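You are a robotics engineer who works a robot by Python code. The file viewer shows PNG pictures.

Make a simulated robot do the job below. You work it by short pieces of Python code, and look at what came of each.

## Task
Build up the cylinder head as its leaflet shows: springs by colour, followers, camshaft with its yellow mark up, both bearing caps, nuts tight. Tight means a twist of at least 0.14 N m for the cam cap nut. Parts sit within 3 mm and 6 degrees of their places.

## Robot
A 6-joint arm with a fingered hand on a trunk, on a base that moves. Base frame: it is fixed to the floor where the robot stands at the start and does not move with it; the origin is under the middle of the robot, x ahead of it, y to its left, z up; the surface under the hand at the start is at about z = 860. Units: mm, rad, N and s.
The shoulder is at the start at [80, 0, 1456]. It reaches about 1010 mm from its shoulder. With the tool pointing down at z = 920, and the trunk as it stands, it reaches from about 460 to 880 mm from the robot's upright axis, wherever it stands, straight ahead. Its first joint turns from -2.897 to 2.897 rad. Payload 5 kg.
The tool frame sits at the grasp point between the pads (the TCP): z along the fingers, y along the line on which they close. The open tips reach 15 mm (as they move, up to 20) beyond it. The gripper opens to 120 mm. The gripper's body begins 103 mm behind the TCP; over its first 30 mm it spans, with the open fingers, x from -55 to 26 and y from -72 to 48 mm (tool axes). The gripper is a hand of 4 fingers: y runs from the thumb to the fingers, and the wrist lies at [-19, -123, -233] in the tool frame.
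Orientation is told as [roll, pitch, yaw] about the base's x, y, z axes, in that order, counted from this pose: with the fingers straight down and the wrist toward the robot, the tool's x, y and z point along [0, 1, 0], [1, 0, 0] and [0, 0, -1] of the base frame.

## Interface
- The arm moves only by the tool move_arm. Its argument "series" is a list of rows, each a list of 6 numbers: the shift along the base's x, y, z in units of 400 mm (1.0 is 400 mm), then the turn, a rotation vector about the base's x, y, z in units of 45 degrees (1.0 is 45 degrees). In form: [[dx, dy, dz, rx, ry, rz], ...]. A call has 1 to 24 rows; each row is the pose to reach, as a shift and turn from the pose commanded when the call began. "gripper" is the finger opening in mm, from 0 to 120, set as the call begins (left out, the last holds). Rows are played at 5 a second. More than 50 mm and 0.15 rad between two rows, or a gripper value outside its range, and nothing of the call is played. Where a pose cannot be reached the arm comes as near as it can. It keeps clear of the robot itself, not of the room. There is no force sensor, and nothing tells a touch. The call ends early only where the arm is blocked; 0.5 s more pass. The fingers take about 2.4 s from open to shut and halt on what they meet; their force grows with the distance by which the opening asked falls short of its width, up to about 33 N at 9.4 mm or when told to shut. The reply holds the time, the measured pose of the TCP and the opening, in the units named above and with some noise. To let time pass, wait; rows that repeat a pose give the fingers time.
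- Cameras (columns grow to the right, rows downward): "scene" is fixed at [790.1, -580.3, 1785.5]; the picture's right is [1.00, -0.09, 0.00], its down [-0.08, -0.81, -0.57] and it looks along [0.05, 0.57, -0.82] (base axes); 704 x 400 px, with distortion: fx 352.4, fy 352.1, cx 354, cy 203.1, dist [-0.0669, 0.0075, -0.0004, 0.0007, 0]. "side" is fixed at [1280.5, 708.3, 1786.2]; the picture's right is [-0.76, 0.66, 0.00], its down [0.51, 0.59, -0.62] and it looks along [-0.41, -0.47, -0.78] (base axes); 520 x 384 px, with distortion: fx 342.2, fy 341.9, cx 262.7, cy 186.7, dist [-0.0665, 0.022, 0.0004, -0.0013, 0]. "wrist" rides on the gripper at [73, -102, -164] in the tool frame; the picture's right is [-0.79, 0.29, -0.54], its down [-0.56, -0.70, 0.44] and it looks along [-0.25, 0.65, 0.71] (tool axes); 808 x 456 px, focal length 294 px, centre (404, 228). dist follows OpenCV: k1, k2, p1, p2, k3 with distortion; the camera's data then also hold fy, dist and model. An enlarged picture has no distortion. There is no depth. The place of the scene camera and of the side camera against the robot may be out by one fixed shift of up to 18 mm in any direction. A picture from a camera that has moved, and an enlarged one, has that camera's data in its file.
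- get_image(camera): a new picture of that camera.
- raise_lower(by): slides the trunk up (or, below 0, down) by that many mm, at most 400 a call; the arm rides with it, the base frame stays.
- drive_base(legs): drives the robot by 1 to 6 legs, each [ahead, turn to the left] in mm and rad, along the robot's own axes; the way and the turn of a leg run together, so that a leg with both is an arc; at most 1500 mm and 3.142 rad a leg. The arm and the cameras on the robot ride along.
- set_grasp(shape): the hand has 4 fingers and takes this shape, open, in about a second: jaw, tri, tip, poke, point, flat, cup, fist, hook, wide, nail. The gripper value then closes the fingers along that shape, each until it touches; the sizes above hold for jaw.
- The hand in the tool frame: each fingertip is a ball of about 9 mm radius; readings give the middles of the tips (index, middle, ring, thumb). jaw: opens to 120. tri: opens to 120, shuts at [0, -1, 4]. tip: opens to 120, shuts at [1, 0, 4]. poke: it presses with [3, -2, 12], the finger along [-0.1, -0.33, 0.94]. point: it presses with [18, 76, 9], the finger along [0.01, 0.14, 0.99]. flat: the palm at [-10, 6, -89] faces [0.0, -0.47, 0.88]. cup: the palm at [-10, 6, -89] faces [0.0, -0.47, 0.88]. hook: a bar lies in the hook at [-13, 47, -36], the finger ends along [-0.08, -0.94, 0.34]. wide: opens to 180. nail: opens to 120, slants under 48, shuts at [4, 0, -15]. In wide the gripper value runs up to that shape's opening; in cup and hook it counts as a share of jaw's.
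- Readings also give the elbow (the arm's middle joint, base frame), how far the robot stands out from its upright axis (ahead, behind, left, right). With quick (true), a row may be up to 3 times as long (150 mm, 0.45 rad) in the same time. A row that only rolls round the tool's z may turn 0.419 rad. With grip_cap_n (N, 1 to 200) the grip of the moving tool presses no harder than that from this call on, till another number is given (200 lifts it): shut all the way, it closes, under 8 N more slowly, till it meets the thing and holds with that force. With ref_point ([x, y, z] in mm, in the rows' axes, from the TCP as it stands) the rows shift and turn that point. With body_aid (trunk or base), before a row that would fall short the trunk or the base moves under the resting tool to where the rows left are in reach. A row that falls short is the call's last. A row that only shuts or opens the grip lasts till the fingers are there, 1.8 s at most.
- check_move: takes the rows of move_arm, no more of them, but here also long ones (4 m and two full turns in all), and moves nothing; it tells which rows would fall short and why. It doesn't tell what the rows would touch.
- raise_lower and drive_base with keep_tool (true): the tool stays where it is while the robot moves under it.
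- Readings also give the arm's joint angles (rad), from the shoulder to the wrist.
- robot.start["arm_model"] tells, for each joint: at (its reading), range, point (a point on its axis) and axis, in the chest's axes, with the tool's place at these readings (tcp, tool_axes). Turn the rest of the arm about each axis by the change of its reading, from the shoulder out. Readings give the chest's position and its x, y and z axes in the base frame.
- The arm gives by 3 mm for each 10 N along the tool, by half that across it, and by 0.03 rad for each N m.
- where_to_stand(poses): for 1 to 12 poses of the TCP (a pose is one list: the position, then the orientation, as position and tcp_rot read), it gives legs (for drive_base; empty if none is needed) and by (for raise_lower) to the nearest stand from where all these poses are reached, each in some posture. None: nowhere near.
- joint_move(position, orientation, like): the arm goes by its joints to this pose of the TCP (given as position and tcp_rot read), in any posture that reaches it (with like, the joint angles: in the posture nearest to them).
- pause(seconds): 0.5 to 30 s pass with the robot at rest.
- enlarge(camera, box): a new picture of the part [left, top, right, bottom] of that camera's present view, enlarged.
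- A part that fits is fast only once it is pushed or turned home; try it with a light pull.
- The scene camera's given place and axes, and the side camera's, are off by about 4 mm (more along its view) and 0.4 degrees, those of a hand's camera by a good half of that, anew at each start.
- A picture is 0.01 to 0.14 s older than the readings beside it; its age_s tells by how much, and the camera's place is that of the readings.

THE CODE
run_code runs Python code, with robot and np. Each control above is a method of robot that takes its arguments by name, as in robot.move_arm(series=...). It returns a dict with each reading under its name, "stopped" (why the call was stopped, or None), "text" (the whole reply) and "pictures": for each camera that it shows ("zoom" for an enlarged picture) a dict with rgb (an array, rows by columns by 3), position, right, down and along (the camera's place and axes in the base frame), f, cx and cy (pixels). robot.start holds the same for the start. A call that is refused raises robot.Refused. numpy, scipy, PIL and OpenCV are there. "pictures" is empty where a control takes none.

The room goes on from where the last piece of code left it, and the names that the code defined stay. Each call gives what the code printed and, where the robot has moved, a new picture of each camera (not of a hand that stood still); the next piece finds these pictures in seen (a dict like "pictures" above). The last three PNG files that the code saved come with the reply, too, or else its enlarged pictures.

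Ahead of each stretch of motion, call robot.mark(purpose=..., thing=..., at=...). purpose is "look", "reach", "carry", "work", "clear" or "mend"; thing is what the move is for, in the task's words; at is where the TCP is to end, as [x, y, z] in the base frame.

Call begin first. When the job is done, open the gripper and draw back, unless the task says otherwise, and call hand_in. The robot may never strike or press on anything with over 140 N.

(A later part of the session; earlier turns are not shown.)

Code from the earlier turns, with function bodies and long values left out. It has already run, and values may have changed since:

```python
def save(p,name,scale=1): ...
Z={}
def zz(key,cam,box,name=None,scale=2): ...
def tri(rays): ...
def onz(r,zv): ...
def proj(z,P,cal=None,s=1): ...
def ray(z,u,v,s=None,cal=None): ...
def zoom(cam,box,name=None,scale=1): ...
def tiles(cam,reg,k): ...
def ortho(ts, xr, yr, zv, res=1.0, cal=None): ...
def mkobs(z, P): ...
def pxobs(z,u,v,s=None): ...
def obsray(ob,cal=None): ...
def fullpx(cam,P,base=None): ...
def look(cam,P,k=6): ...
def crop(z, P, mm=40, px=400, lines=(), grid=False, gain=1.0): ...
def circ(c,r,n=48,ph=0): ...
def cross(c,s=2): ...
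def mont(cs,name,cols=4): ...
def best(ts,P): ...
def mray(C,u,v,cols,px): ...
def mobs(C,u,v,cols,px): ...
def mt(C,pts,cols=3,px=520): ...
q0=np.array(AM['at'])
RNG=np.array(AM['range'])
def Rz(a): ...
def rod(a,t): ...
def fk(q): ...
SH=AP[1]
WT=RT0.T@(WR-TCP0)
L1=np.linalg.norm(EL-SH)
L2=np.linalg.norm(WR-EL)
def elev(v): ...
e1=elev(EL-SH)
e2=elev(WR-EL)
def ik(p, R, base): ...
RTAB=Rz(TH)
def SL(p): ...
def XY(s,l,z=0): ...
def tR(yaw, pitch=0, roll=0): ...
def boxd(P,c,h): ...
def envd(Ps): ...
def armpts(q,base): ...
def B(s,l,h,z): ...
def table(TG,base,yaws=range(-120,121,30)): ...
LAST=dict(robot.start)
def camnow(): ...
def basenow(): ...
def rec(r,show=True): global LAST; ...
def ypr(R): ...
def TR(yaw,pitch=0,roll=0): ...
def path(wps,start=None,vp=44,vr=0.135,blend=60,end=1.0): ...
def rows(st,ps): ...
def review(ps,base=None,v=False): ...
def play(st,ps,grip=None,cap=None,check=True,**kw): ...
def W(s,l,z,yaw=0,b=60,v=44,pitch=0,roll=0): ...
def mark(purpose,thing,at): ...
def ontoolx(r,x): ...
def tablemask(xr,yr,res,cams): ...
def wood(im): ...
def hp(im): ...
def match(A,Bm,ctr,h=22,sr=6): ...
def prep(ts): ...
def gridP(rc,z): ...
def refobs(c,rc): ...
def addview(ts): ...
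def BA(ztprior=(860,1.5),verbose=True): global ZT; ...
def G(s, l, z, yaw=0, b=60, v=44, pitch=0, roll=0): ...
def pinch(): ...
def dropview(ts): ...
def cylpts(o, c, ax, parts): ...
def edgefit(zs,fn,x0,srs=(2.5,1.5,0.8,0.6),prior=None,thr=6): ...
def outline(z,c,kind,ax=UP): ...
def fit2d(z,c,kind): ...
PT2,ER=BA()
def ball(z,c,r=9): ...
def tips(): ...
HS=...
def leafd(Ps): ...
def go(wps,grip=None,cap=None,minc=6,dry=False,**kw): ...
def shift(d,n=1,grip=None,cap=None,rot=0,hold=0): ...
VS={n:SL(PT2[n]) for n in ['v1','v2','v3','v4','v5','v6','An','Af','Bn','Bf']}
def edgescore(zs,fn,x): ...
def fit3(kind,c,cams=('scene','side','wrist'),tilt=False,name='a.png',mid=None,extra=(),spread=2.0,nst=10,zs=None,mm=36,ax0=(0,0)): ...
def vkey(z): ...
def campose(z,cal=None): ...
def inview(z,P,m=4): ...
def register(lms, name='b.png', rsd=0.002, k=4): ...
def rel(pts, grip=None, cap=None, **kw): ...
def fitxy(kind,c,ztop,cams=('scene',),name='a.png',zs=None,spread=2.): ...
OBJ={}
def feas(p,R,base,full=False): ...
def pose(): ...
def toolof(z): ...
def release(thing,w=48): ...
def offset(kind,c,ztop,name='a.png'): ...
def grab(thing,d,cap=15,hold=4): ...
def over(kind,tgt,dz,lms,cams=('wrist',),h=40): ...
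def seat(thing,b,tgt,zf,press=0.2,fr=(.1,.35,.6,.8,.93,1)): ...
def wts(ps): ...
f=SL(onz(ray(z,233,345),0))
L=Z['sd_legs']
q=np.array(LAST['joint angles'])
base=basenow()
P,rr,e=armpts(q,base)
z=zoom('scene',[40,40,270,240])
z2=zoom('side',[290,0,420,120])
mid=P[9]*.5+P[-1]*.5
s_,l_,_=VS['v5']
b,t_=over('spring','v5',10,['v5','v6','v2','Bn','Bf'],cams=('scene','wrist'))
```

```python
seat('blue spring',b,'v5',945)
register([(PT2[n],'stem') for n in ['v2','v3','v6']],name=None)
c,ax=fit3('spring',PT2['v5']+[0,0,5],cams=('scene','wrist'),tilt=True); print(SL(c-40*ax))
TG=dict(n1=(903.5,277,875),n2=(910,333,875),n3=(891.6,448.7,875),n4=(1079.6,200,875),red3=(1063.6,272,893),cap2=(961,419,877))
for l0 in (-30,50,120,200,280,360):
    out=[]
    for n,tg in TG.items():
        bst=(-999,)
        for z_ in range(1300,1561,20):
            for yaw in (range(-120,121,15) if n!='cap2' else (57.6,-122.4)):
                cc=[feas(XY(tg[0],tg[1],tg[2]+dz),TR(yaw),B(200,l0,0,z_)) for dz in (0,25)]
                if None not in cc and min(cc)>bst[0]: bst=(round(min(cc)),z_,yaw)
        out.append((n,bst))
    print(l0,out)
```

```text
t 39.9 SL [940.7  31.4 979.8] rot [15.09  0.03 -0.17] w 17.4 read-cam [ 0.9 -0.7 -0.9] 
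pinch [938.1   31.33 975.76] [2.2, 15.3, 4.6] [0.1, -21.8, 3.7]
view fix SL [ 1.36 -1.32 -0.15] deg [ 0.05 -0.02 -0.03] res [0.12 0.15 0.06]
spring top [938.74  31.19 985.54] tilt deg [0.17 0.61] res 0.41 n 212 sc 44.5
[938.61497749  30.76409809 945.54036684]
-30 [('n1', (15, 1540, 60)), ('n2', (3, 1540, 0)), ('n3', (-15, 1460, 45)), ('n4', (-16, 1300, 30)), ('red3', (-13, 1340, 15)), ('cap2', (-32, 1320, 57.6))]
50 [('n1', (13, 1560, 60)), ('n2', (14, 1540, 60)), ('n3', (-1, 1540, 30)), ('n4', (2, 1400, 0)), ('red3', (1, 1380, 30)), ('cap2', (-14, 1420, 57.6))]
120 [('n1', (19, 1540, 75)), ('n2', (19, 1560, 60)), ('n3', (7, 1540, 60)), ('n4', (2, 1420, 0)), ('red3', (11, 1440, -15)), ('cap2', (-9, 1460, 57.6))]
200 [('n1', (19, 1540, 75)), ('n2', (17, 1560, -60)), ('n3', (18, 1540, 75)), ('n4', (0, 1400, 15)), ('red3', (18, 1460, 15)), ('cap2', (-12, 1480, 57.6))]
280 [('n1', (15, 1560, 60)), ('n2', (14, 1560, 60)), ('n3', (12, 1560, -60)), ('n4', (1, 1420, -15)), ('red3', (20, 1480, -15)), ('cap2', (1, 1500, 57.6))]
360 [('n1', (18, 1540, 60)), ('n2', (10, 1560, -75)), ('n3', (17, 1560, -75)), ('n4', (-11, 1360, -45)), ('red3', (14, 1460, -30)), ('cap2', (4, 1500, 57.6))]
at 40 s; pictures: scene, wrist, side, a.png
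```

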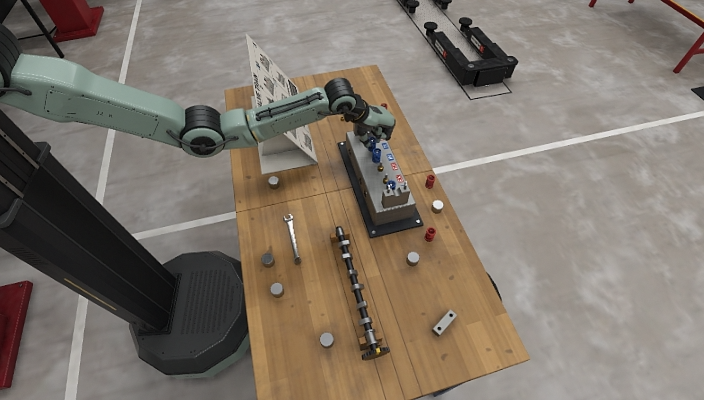

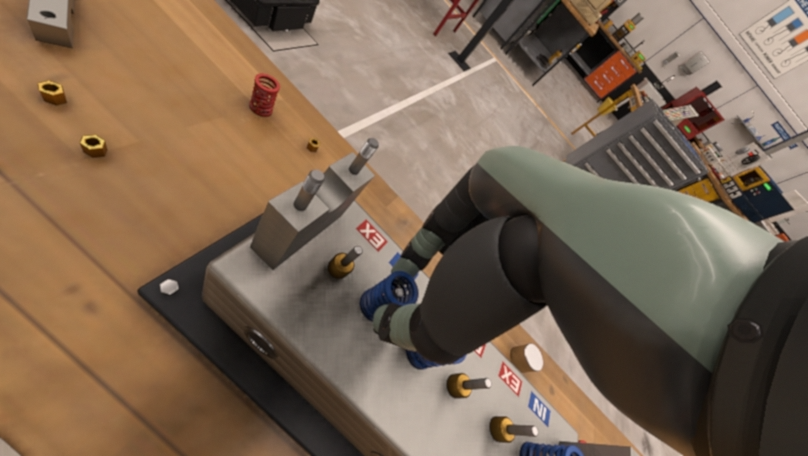

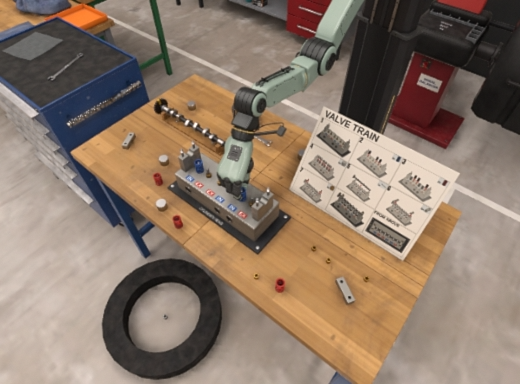

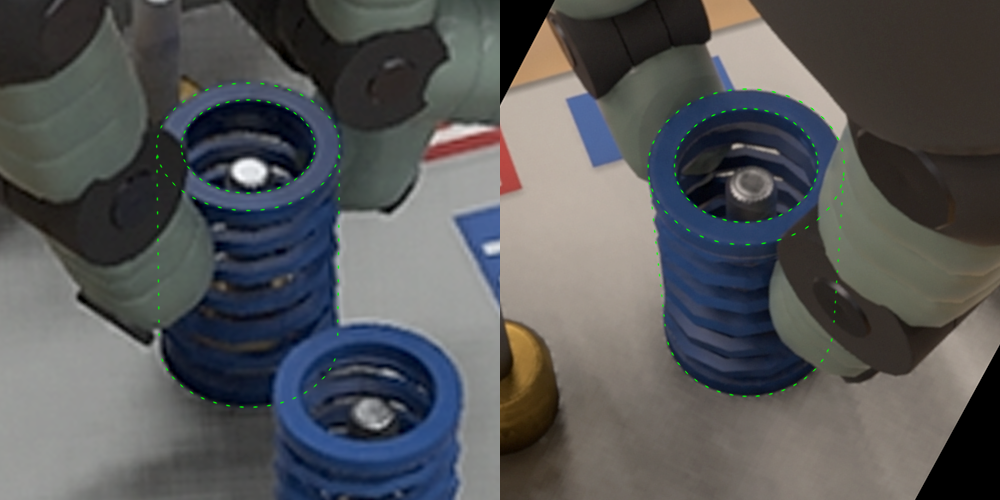

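```python
QMIN=0.2
def feas(p,R,base,full=False):
    q=ik(p,R,base)
    if q is None: return None
    m=np.minimum(q-RNG[:,0],RNG[:,1]-q); m[2]=1
    P,r,e=armpts(q,base)
    if m.min()<0.02 or e[0]<5 or q[3]<QMIN: return None
    P=np.vstack([P,(P[:9]+P[1:10])/2,(P[10:-1]+P[11:])/2]); r=np.r_[r,r[:9],r[11:]]
    H=np.asarray(p)+HS[:,:3]@R.T
    Ps=SL(P); c1=min((leafd(Ps)-r).min(),(leafd(SL(H))-HS[:,3]).min()); c2=(envd(Ps)-r).min()
    return (min(c1,c2),q,c1,c2) if full else min(c1,c2)
def chestfor(p,R,base,q4):
    b=q4-q0[3]+(e2-e1); D=np.sqrt(L1*L1+L2*L2+2*L1*L2*np.cos(b)); w=np.asarray(p)+R@WT
    sh=np.array(base[:2])+Rz(base[2])[:2,:2]@SH[:2]; h=np.linalg.norm(w[:2]-sh)
    return None if h>D else w[2]+np.sqrt(D*D-h*h)
for bs in [(204,-36,-10),(204,-18,10),(204,40,10),(204,100,10)]:
    for roll in (0,15):
        out=[]
        for yaw in (-15,0,15,30,45,60):
            p,R=G(1064,272,892,yaw=yaw,roll=roll)[:2]; b_=list(B(*bs,0)); zc=chestfor(p,R,b_,0.25)
            if zc is None: out.append(None); continue
            b_[3]=min(zc,1555); f=feas(p,R,b_); out.append((yaw,int(zc),None if f is None else int(f)))
        print(bs,roll,out)
```

```text
(204, -36, -10) 0 [(-15, 1259, -5), (0, 1318, 16), (15, 1331, 23), (30, 1308, 20), (45, 1227, -2), None]
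(204, -36, -10) 15 [(-15, 1386, 19), (0, 1378, 24), (15, 1335, 26), (30, 1227, 3), None, None]
(204, -18, 10) 0 [(-15, 1342, 21), (0, 1376, 30), (15, 1381, 35), (30, 1357, 37), (45, 1296, 20), None]
(204, -18, 10) 15 [(-15, 1426, 32), (0, 1413, 33), (15, 1371, 26), (30, 1282, 12), None, None]
(204, 40, 10) 0 [(-15, 1403, 37), (0, 1425, 44), (15, 1423, 46), (30, 1397, 46), (45, 1341, 38), (60, 1217, -12)]
(204, 40, 10) 15 [(-15, 1461, 44), (0, 1444, 36), (15, 1401, 26), (30, 1319, 25), None, None]
(204, 100, 10) 0 [(-15, 1444, 50), (0, 1457, 54), (15, 1450, 55), (30, 1421, 49), (45, 1365, 43), (60, 1257, 8)]
(204, 100, 10) 15 [(-15, 1485, 53), (0, 1463, 36), (15, 1417, 26), (30, 1335, 28), None, None]
at 40 s; pictures: none, as the robot has not moved
```

```python
PO=np.array([0.6,-1.5,4.])
mark('clear','blue spring',XY(938,31,1030))
r=rel([(0,0,0),(0,0,14),(0,0,38),(0,0,52)],grip=48)
mark('reach','red spring',XY(*OBJ['red3'][:2],896))
r=rec(robot.drive_base(legs=[[102,0]])); print(r['text'])
s_,l_,_=OBJ['red3']; p,R=G(s_,l_,892,yaw=15)[:2]; b_=list(basenow()); zc=chestfor(p,R,b_,0.27); print('chest for red3',zc,b_,pinch())
```

```text
t 42.3 SL [ 940.2   32.  1030.9] rot [15.03  0.07 -0.08] w 47.3 read-cam [ 1.4 -1.   0.2] 
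pinch [ 938.64   32.23 1026.88] [-0.4, 32.7, 5.5] [0.2, -35.2, 2.0]
t 43.9 SL [1041.3   13.3 1029.6] rot [15.    0.13 -0.1 ] w 47.3 read-cam [ 1.  -2.1 -0.7] 
time: 43.9
position: [1023.3, 196.3, 1028.9]
tcp_rot: [0.0, 0.002, 0.44]
gripper_width: 47.3
shape: tip
fingertips: [[-0.4, 32.7, 5.5], [-12.2, -3.8, -56.3], [-33.1, -7.9, -65.2], [0.2, -35.2, 2.0]]
joint angles: [-0.201, 0.784, 0.0, 1.101, 0.152, -1.258, -0.243]
elbow: [594.4, 62.9, 1192.7]
trunk travel left (down, up): [-735.0, 105.0]
robot x, y, heading: [204.0, -0.1, -0.002]
stands out: [883.0, 296.0, 338.0, 338.0]
chest position: [204.9, 0.2, 1456.2]
chest axes: [[1.0, -0.0018, -0.0012], [0.0018, 1.0, -0.0001], [0.0012, 0.0001, 1.0]]
chest for red3 1325.0186260048786 [np.float64(204.9), np.float64(0.2), np.float64(-0.001799998056003779), np.float64(1456.2)] [1039.6625809    13.47202236 1025.59935109]
at 44 s; pictures: scene, wrist, side
```

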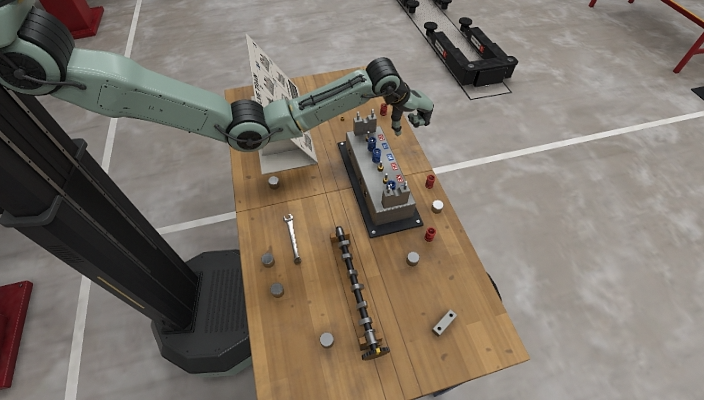

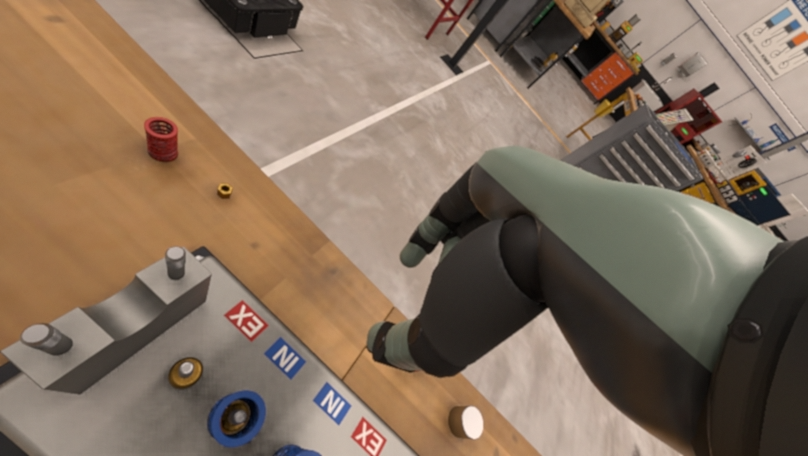

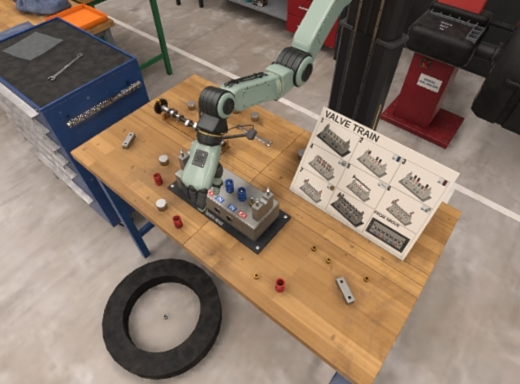

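```python
LAST['chest position']=[203.2,0.2,1456.2]
b_=list(basenow()); zc=chestfor(p,R,b_,0.28); dz=1456.2-zc; print(zc,dz)
wp=[G(1085,110,892+dz,yaw=15,b=80),G(s_,l_,892+dz,yaw=15)]
b2=b_[:3]+[zc]; print(feas(p,R,b2,True))
go(wp)
print(LAST['joint angles'],LAST['elbow'],LAST['chest position'])
d=SL(fitxy('spring',XY(s_,l_),900,cams=('wrist',)))-pinch(); print(d)
```

```text
1319.1340534999488 137.06594650005127
(np.float64(15.7149340922482), array([-0.56439732,  1.18783218,  0.        ,  0.27808102, -0.09958779, -0.82620919,  0.16541274]), np.float64(15.7149340922482), np.float64(57.64663650877377))
8 rows clear [85, 80, 79, 79, 81, 90, 110, 129] max dq [0.06 0.07 0.   0.14 0.04 0.07 0.07]
t 46.1 SL [1065.   272.2 1032.3] rot [14.95  0.08 -0.13] w 47.3 read-cam [ 2.5 -0.6 -0. ] 
pinch [1063.38  272.34 1028.32]
[-0.564, 1.199, 0.0, 0.258, -0.101, -0.819, 0.164] [617.0, 208.4, 1341.8] [203.5, -1.2, 1454.3]
spring [1062.51  274.17  900.  ] res 0.21 sc 29.2
[  -0.86601356    1.8295577  -128.32393721]
at 46 s; pictures: scene, wrist, side, a.png
```

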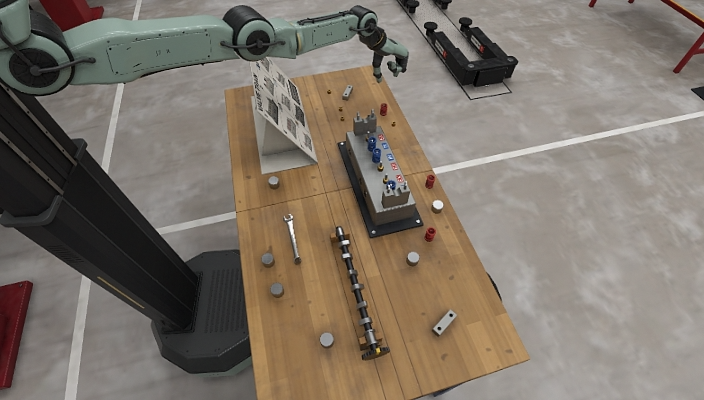

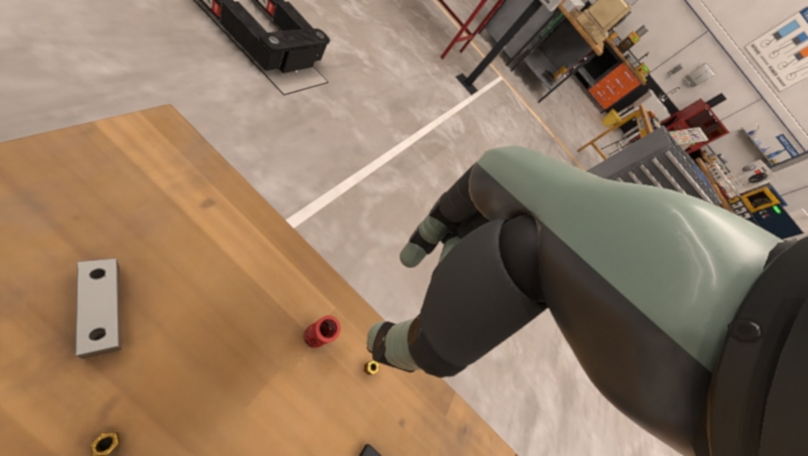

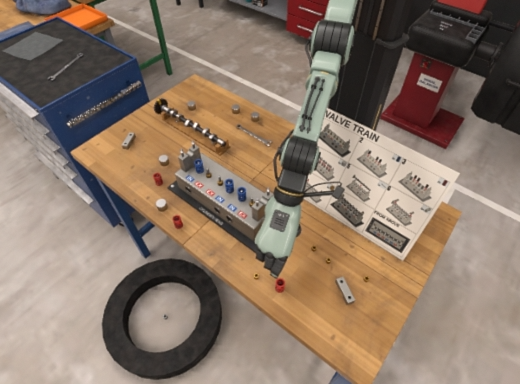

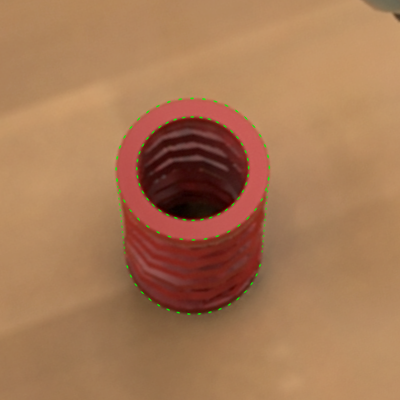

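```python
r=rec(robot.raise_lower(by=-136)); print(pinch(),LAST['joint angles'],LAST['elbow'],LAST['chest position'])
d=offset('spring',OBJ['red3'],900)
e=np.array(LAST['elbow']); mont([crop(look('scene',e,3),e-[0,0,40],130,600)],'b.png')
```

```text
t 48.2 SL [1063.4  271.1  896.7] rot [15.03  0.13 -0.03] w 47.3 read-cam [2.8 0.1 1.8] 
[1061.83434223  271.26840328  892.7086182 ] [-0.564, 1.197, 0.0, 0.262, -0.099, -0.82, 0.164] [616.7, 208.6, 1206.6] [201.3, -0.8, 1318.7]
spring top [1061.72  272.63  898.57] tilt deg [ 0. -0.] res 0.33 n 129 sc 24.3
object - pinch [-0.12  1.36  5.86]
at 48 s; pictures: scene, wrist, side, a.png, b.png
```

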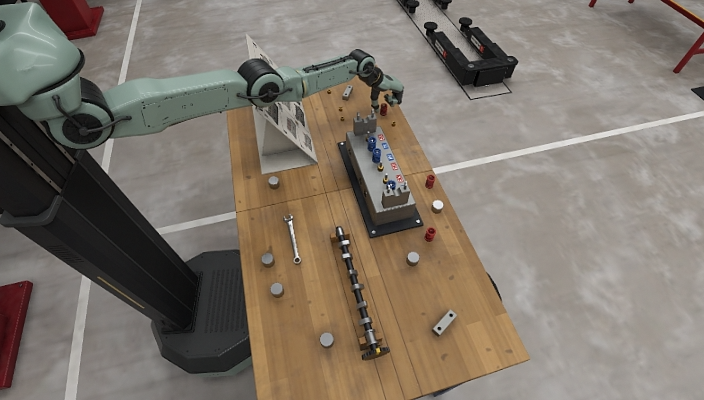

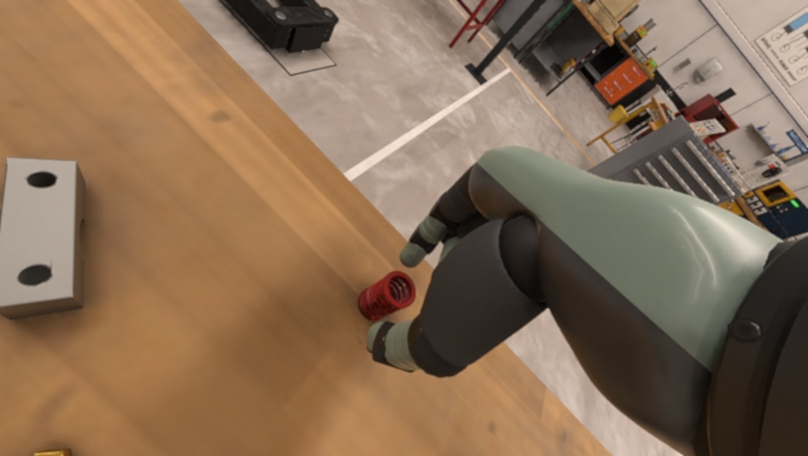

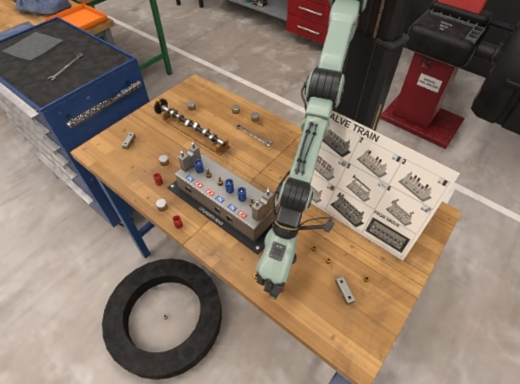

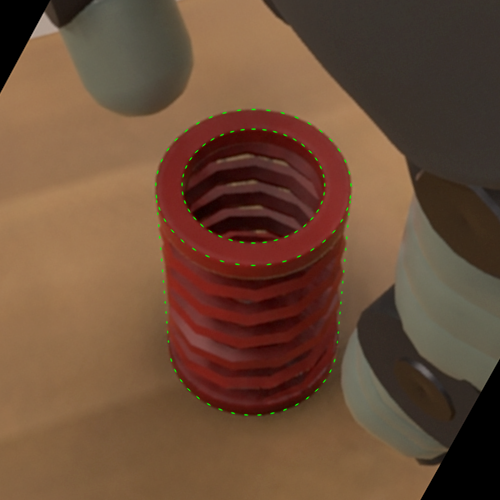

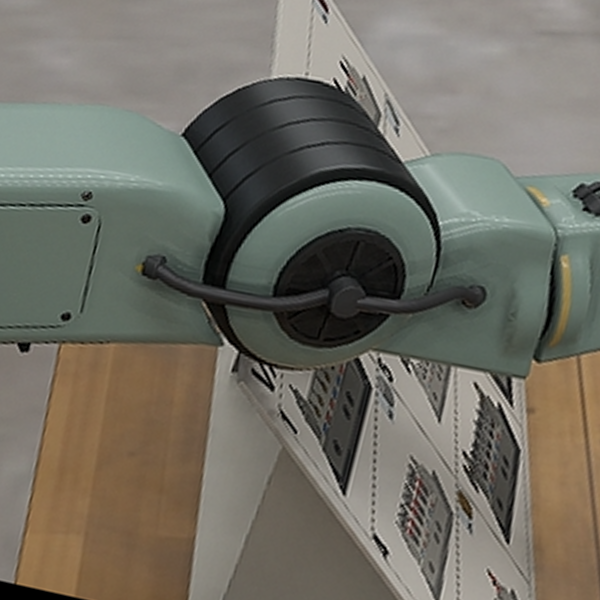

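```python
def grab(thing,d,depth=None,cap=15,hold=4,grip=0):
    dz=0 if depth is None else d[2]-depth
    mark('reach',thing,pose()[0]+RTAB@np.array([d[0],d[1],dz])); return rel([(d[0],d[1],dz)]*(1+hold),grip=grip,cap=cap)
grab('red spring',d,depth=8.5)
s_,l_,_=VS['v6']; PO=np.array([0.6,-2,4.])
mark('carry','red spring',XY(s_,l_,978))
r=rec(robot.raise_lower(by=52)); print(pinch(),LAST['chest position'])
wp=[G(1092,140,975,yaw=15,b=80),G(1040,50,1040,yaw=20,b=60),G(s_,l_-3,1042,yaw=20,b=25),G(s_-1,l_,1019,yaw=20,v=15)]
st,ps=path(wp); review(ps,v=True);
```

```text
t 49.8 SL [1063.1  272.1  893.7] rot [15.07  0.11 -0.17] w 19.9 read-cam [ 1.3 -0.9  0.3] 
pinch [1061.45  272.29  889.72] [1.7, 15.8, 4.8] [-1.0, -22.9, 2.5]
t 51.0 SL [1063.9  272.4  944.6] rot [14.98  0.13 -0.25] w 17.4 read-cam [ 0.3  0.7 -0.2] 
[1061.85641048  272.47554654  940.59164292] [202.2, 1.0, 1370.6]
[1067.  259.  948.] [15.  0. -0.] (array([-0.55,  1.14,  0.  ,  0.39, -0.08, -0.89,  0.13]), 37, 99)
[1074.  227.  956.] [15.  0. -0.] (array([-0.5 ,  1.09,  0.  ,  0.52, -0.05, -0.97,  0.07]), 28, 97)
[1083.  186.  968.] [15.  0. -0.] (array([-0.44,  1.06,  0.  ,  0.62, -0.  , -1.03, -0.  ]), 25, 102)
[1084.  145.  983.] [15.  0.  0.] (array([-0.39,  1.01,  0.  ,  0.75,  0.04, -1.12, -0.06]), 25, 109)
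[1074.  108. 1003.] [17.  0.  0.] (array([-0.33,  0.96,  0.  ,  0.91,  0.09, -1.24, -0.15]), 32, 118)
[1054.   76. 1025.] [19.  0.  0.] (array([-0.28,  0.91,  0.  ,  1.1 ,  0.14, -1.37, -0.21]), 42, 130)
[1019.   58. 1042.] [20.  0.  0.] (array([-0.26,  0.83,  0.  ,  1.31,  0.16, -1.51, -0.23]), 50, 143)
[ 977.   61. 1045.] [20.  0.  0.] (array([-0.27,  0.74,  0.  ,  1.51,  0.16, -1.62, -0.2 ]), 54, 156)
[ 949.   66. 1044.] [20.  0.  0.] (array([-0.28,  0.68,  0.  ,  1.62,  0.15, -1.67, -0.19]), 50, 156)
[ 940.   69. 1034.] [20.  0.  0.] (array([-0.29,  0.65,  0.  ,  1.65,  0.15, -1.67, -0.18]), 47, 147)
[ 940.   71. 1023.] [20.  0.  0.] (array([-0.29,  0.63,  0.  ,  1.64,  0.15, -1.64, -0.18]), 46, 143)
11 rows clear [37, 28, 25, 25, 32, 42, 50, 54, 50, 47, 46] max dq [0.06 0.09 0.   0.21 0.05 0.14 0.08]
at 51 s; pictures: scene, wrist, side
```

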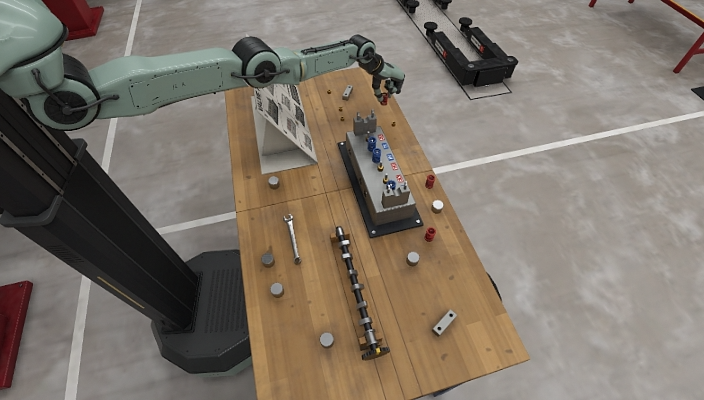

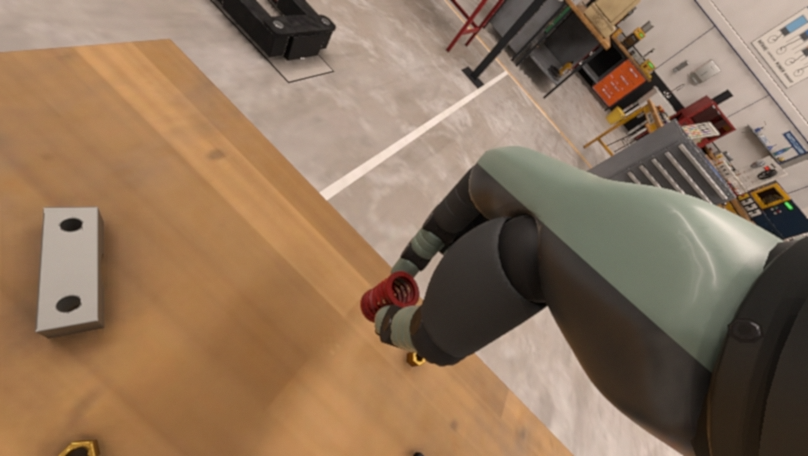

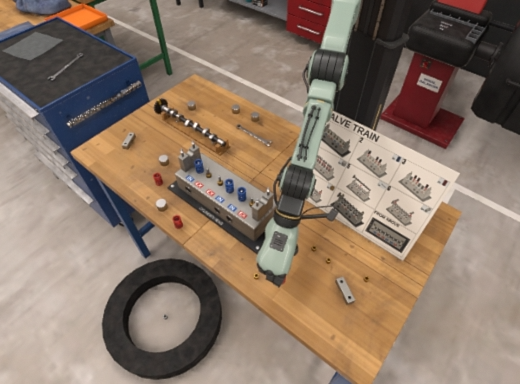

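```python
def fingers(w):
    c=w/2+10
    return np.array([[1,c-1,4.5,9],[2,c+7,-15,11],[4,c*.55+30,-43,13],[6,c*.25+30,-70,13],[0,-c-1,3.5,10],[0,-c-10,-15,12],[0,-c*.8-28,-50,15],[0,-c*.4-45,-85,20],
                     [-14,31,-37,12],[-13,3,-38,11],[-36,29,-38,12],[-35,-4,-47,11],[-12,-4,-56,9],[-33,-9,-65,9]],float)
def headd(Ps):
    d=boxd(Ps,np.array([938.6,-39.6,903]),np.array([56,170,42]))
    for l in (-189.7,110.5):
        d=np.minimum(d,boxd(Ps,np.array([938.6,l,975]),np.array([36,10.5,29.5])))
        for s in (914.6,962.6): d=np.minimum(d,np.hypot(np.maximum(np.hypot(Ps[:,0]-s,Ps[:,1]-l)-4,0),np.maximum(Ps[:,2]-1034.5,0)))
    return d
def fclear(ps,w):
    F=fingers(w); return [int(min((headd(SL(p+F[:,:3]@R.T))-F[:,3]).min(),(leafd(SL(p+F[:,:3]@R.T))-F[:,3]).min())) for p,R in ps]
def go(wps,grip=None,cap=None,minc=6,minf=2,dry=False,w=None,**kw):
    st,ps=path(wps,**kw); c=review(ps); f=fclear(ps,w if w is not None else (grip if grip else LAST['gripper_width'])); print('fingers clear',f)
    if dry: return
    if any(x is None or x<minc for x in c) or min(f)<minf: raise RuntimeError('clearance')
    r=play(st,ps,grip,cap); print('pinch',np.round(pinch(),2)); return r
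for y in (5,12,20): print(y,fclear([G(s_,l_,976,yaw=y)[:2]],44),feas(*G(s_,l_,976,yaw=y)[:2],basenow()))
go([G(1092,140,975,yaw=15,b=80),G(1040,50,1040,yaw=12,b=60),G(s_,l_-3,1042,yaw=12,b=25),G(s_-1,l_,1019,yaw=12,v=15)])
b,t_=over('spring','v6',9,['v6','v2','v3','Bn','Bf'],cams=('scene','wrist'))
```

```text
5 [14] 24.99066428151781
12 [9] 35.40719117996119
20 [3] 46.05871342083735
11 rows clear [37, 28, 25, 25, 28, 35, 43, 44, 39, 36, 35] max dq [0.06 0.09 0.   0.22 0.04 0.14 0.07]
fingers clear [114, 91, 70, 57, 54, 57, 52, 40, 27, 22, 18]
t 53.8 SL [ 938.3   68.9 1023.9] rot [12.28 -0.21  0.38] w 16.6 read-cam [ 1.7 -0.1  0.5] 
pinch [ 936.19   69.1  1019.89]
view fix SL [ 2.74 -0.98  1.07] deg [ 0.03  0.02 -0.12] res [0.14 0.11 0.15 0.16 0.06]
spring top [ 938.24   68.75 1030.6 ] tilt deg [1.08 0.3 ] res 0.43 n 219 sc 45.0
bottom [937.49  68.54 990.61] target [938.47  70.42 980.23] top-pinch [-0.52  0.78  9.7 ]
at 54 s; pictures: scene, wrist, side, b.png, a.png
```

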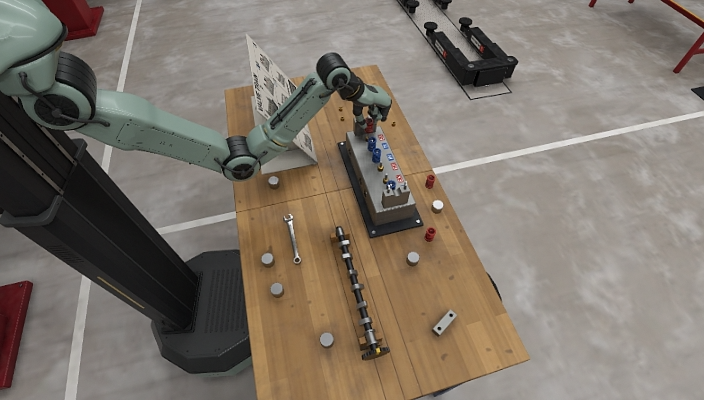

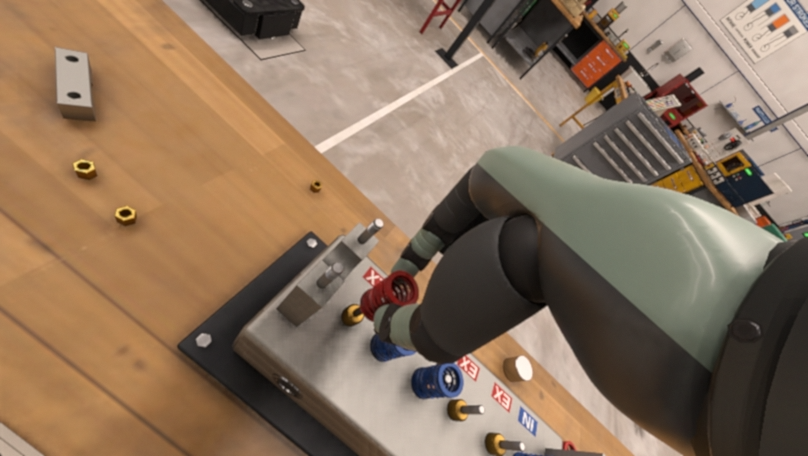

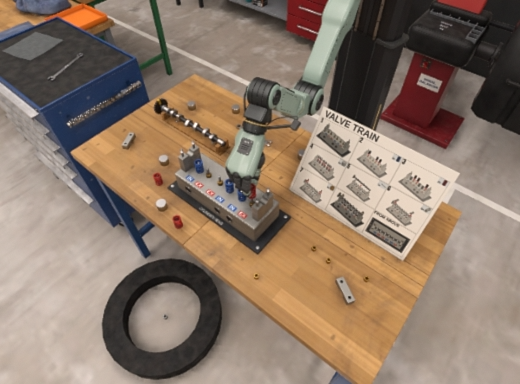

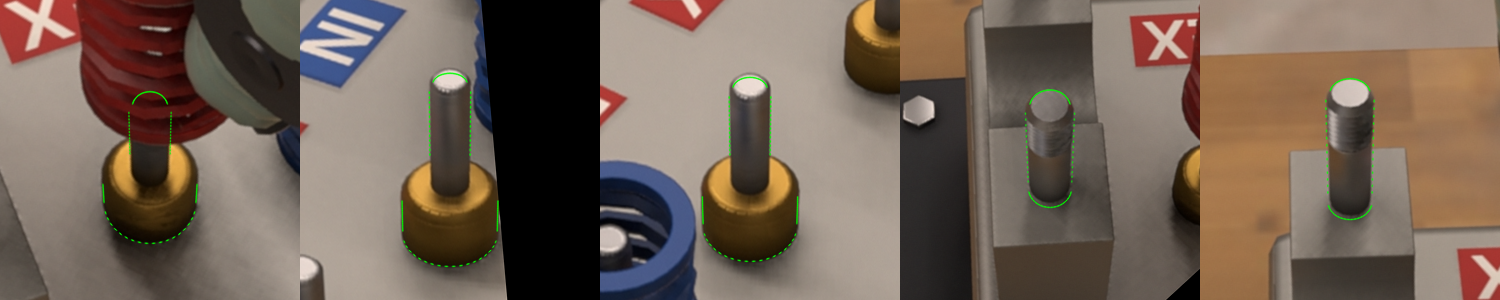

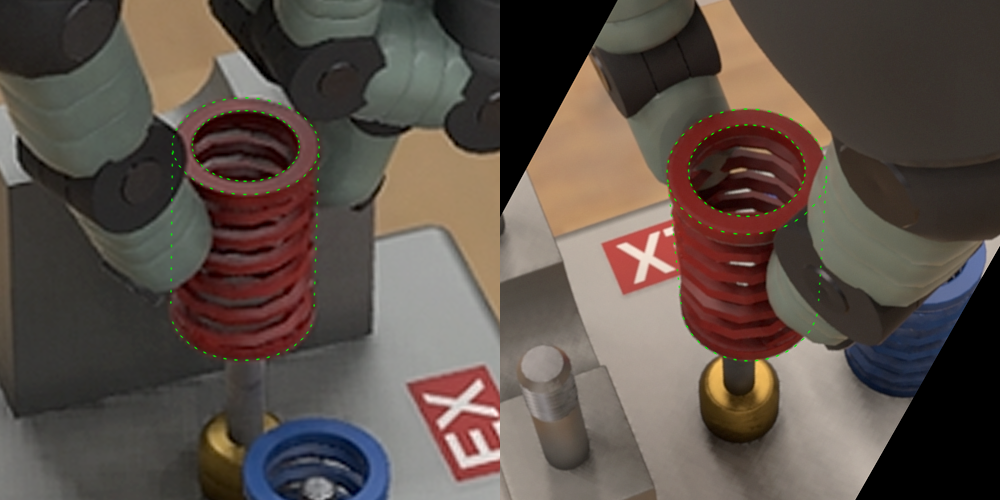

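```python
seat('red spring',b,'v6',945)
register([(PT2[n],'stem') for n in ['v2','v3']]+[(PT2[n],'stud') for n in ['Bn','Bf']],name=None)
c,ax=fit3('spring',PT2['v6']+[0,0,5],cams=('scene','wrist'),tilt=True); print(SL(c-40*ax))
PO=np.array([0.6,-1.5,4.])
for n in ['red1','red2','fol1','fol2','fol3','fol4','fol5','fol6']:
    o=OBJ[n]; print(n,[(y,)+((lambda f:(None,) if f is None else (int(f[0]),round(f[1][3],2)))(feas(*G(o[0],o[1],o[2]-9,yaw=y)[:2],basenow(),True))) for y in (-45,-30,-15,0,15,30)])
```

```text
t 55.2 SL [939.4  71.9 978.5] rot [12.2  -0.21  0.44] w 17.4 read-cam [ 2.  -0.9  0.2] 
pinch [937.33  72.14 974.51] [2.6, 15.5, 5.0] [0.8, -22.4, 4.0]
view fix SL [ 2.84 -1.52  1.06] deg [-0.03 -0.01 -0.05] res [0.01 0.09 0.07]
spring top [939.5   71.8  986.04] tilt deg [1.45 1.19] res 0.60 n 221 sc 46.0
[938.48251406  70.97054736 946.05645841]
red1 [(-45, None), (-30, 38, np.float64(0.39)), (-15, 38, np.float64(0.52)), (0, 38, np.float64(0.46)), (15, None), (30, None)]
red2 [(-45, 34, np.float64(0.88)), (-30, 35, np.float64(0.94)), (-15, 43, np.float64(0.92)), (0, 57, np.float64(0.82)), (15, 75, np.float64(0.62)), (30, None)]
fol1 [(-45, None), (-30, 24, np.float64(0.44)), (-15, 24, np.float64(0.48)), (0, None), (15, None), (30, None)]
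fol2 [(-45, 48, np.float64(1.19)), (-30, 70, np.float64(1.21)), (-15, 93, np.float64(1.17)), (0, 115, np.float64(1.08)), (15, 134, np.float64(0.93)), (30, 147, np.float64(0.68))]
fol3 [(-45, None), (-30, None), (-15, 171, np.float64(2.4)), (0, 161, np.float64(2.35)), (15, 149, np.float64(2.28)), (30, 135, np.float64(2.2))]
fol4 [(-45, 144, np.float64(2.29)), (-30, 145, np.float64(2.27)), (-15, 141, np.float64(2.21)), (0, 134, np.float64(2.14)), (15, 126, np.float64(2.06)), (30, None)]
fol5 [(-45, 91, np.float64(1.77)), (-30, 96, np.float64(1.73)), (-15, 102, np.float64(1.65)), (0, 108, np.float64(1.54)), (15, 117, np.float64(1.41)), (30, 129, np.float64(1.27))]
fol6 [(-45, 0, np.float64(2.29)), (-30, 15, np.float64(2.36)), (-15, 22, np.float64(2.4)), (0, None), (15, None), (30, 26, np.float64(2.39))]
at 55 s; pictures: scene, wrist, side, a.png
```

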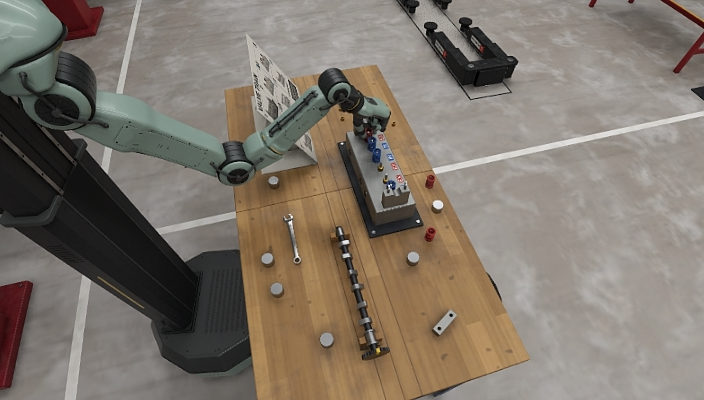

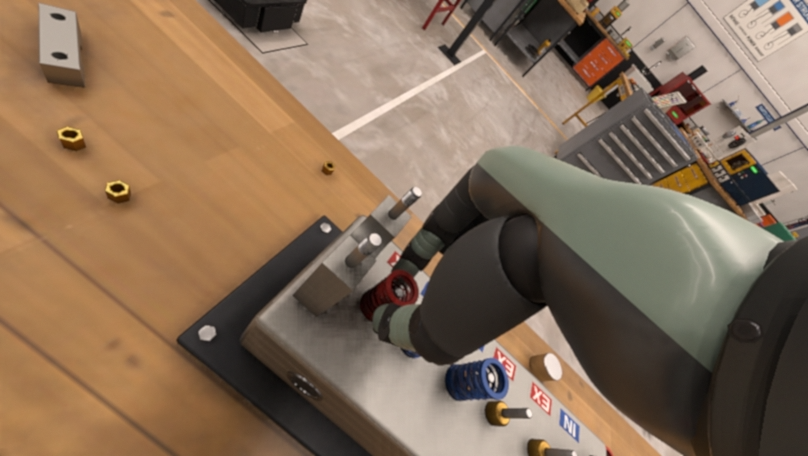

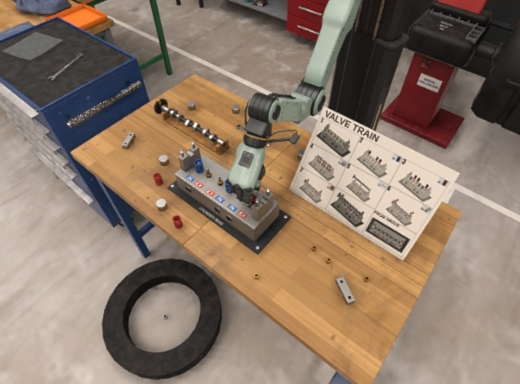

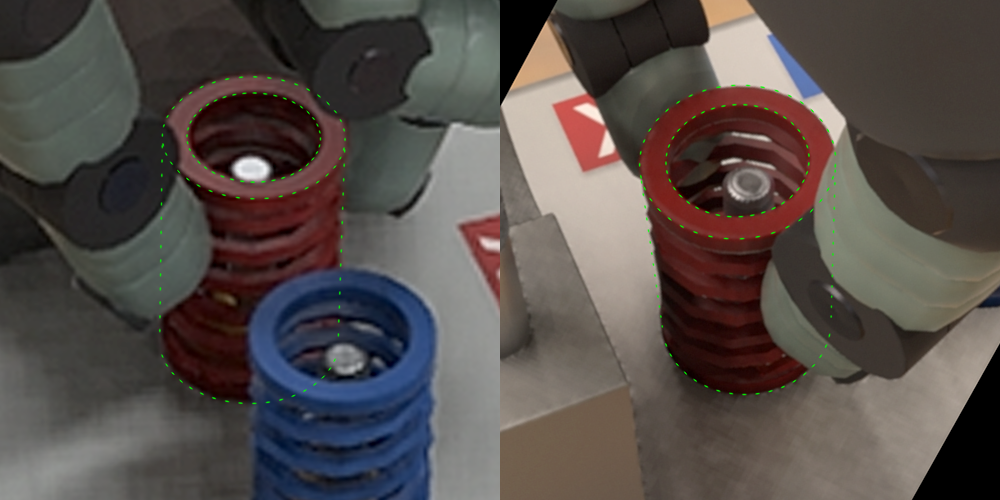

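```python
def fclear(ps,w):
    F=np.vstack([fingers(w),HS]); return [int(min((headd(SL(p+F[:,:3]@R.T))-F[:,3]).min(),(leafd(SL(p+F[:,:3]@R.T))-F[:,3]).min())) for p,R in ps]
release('red spring',46); p_=pinch(); s_,l_,_=OBJ['red1']
mark('reach','red spring',XY(s_,l_,895))
go([G(p_[0],p_[1]-1,1020,yaw=12,b=25),G(1000,-10,1035,yaw=0,b=60),G(s_-2,l_+2,975,yaw=-15,b=60),G(s_-1,l_+1,891,yaw=-15,v=25)])
d=offset('spring',OBJ['red1'],900)
```

```text
t 56.7 SL [940.4  71.3 977.8] rot [12.11 -0.07  0.32] w 48.6 read-cam [ 1.2 -0.3 -0.7] 
pinch [938.85  71.6  973.82] [-0.7, 31.6, 4.3] [-0.3, -33.7, 3.4]
12 rows clear [35, 38, 53, 66, 72, 78, 86, 92, 82, 65, 49, 38] max dq [0.04 0.06 0.   0.18 0.04 0.12 0.07]
fingers clear [8, 18, 57, 74, 67, 55, 52, 55, 52, 46, 37, 36]
t 59.6 SL [1099.9  -96.   894. ] rot [-14.89  -0.05  -0.03] w 48.6 read-cam [ 1.9 -1.6 -0. ] 
pinch [1098.57  -95.04  890.03]
spring top [1097.79  -97.05  898.37] tilt deg [ 0. -0.] res 0.38 n 124 sc 20.6
object - pinch [-0.79 -2.    8.35]
at 60 s; pictures: scene, wrist, side, a.png
```

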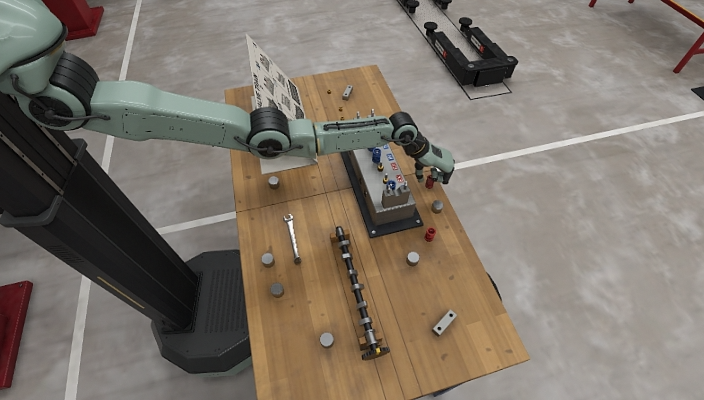

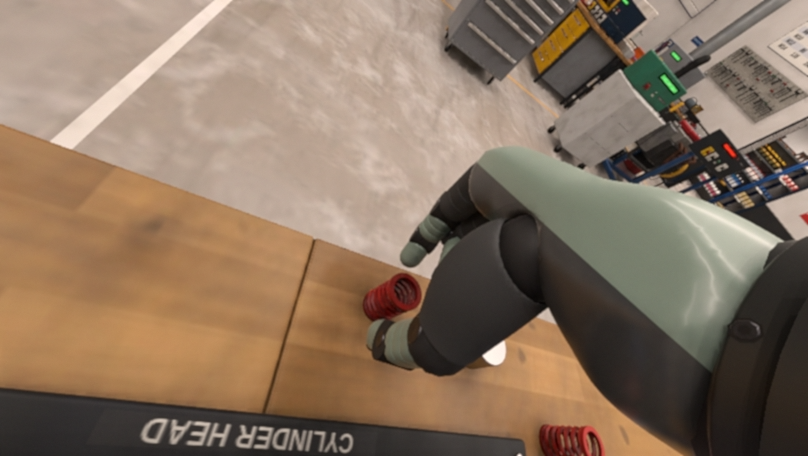

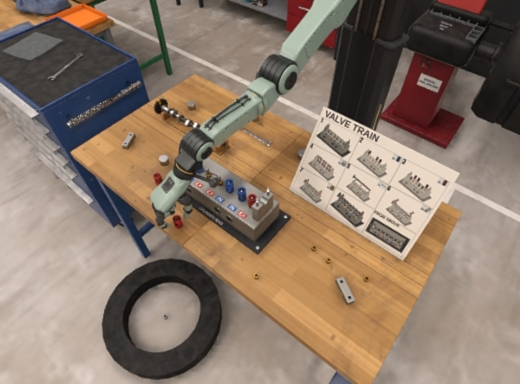

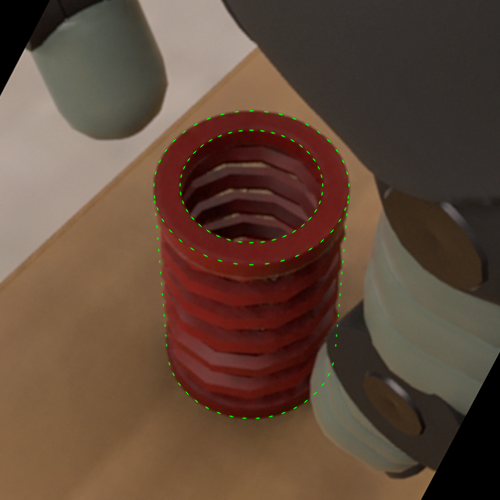

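```python
grab('red spring',d)
s_,l_,_=VS['v3']; PO=np.array([0.6,-2,4.]); p_=pinch()
mark('carry','red spring',XY(s_,l_,978))
go([G(p_[0],p_[1],1000,yaw=-15,b=70),G(1010,-70,1042,yaw=-5,b=50),G(s_-1,l_+1,1040,yaw=0,b=25),G(s_-1,l_+1,1019,yaw=0,v=15)])
b,t_=over('spring','v3',9,['v3','v2','An','Af','Bn','Bf'],cams=('scene','wrist'))
```

```text
t 61.0 SL [1098.6  -99.6  895.2] rot [-14.96  -0.18   0.01] w 23.4 read-cam [ 2.3 -0.9 -0.2] 
pinch [1097.33  -98.6   891.21] [0.8, 21.7, 5.3] [-0.3, -19.9, 3.8]
10 rows clear [48, 69, 97, 94, 92, 93, 97, 101, 103, 104] max dq [0.   0.07 0.   0.21 0.05 0.14 0.08]
fingers clear [46, 57, 71, 75, 75, 83, 86, 83, 74, 64]
t 63.5 SL [ 941.1  -61.2 1023.3] rot [ 0.03  0.05 -0.17] w 22.5 read-cam [ 0.7 -0.2 -0.6] 
pinch [ 939.13  -60.58 1019.32]
view fix SL [ 1.25 -0.54  1.27] deg [ 0.01  0.01 -0.09] res [0.17 0.3  0.11 0.05 0.06 0.02]
spring top [ 943.6   -59.75 1029.51] tilt deg [0.88 1.38] res 0.42 n 208 sc 42.3
bottom [942.98 -60.71 989.53] target [938.54 -59.67 980.06] top-pinch [3.37 1.49 8.95]
at 64 s; pictures: scene, wrist, side, b.png, a.png
```

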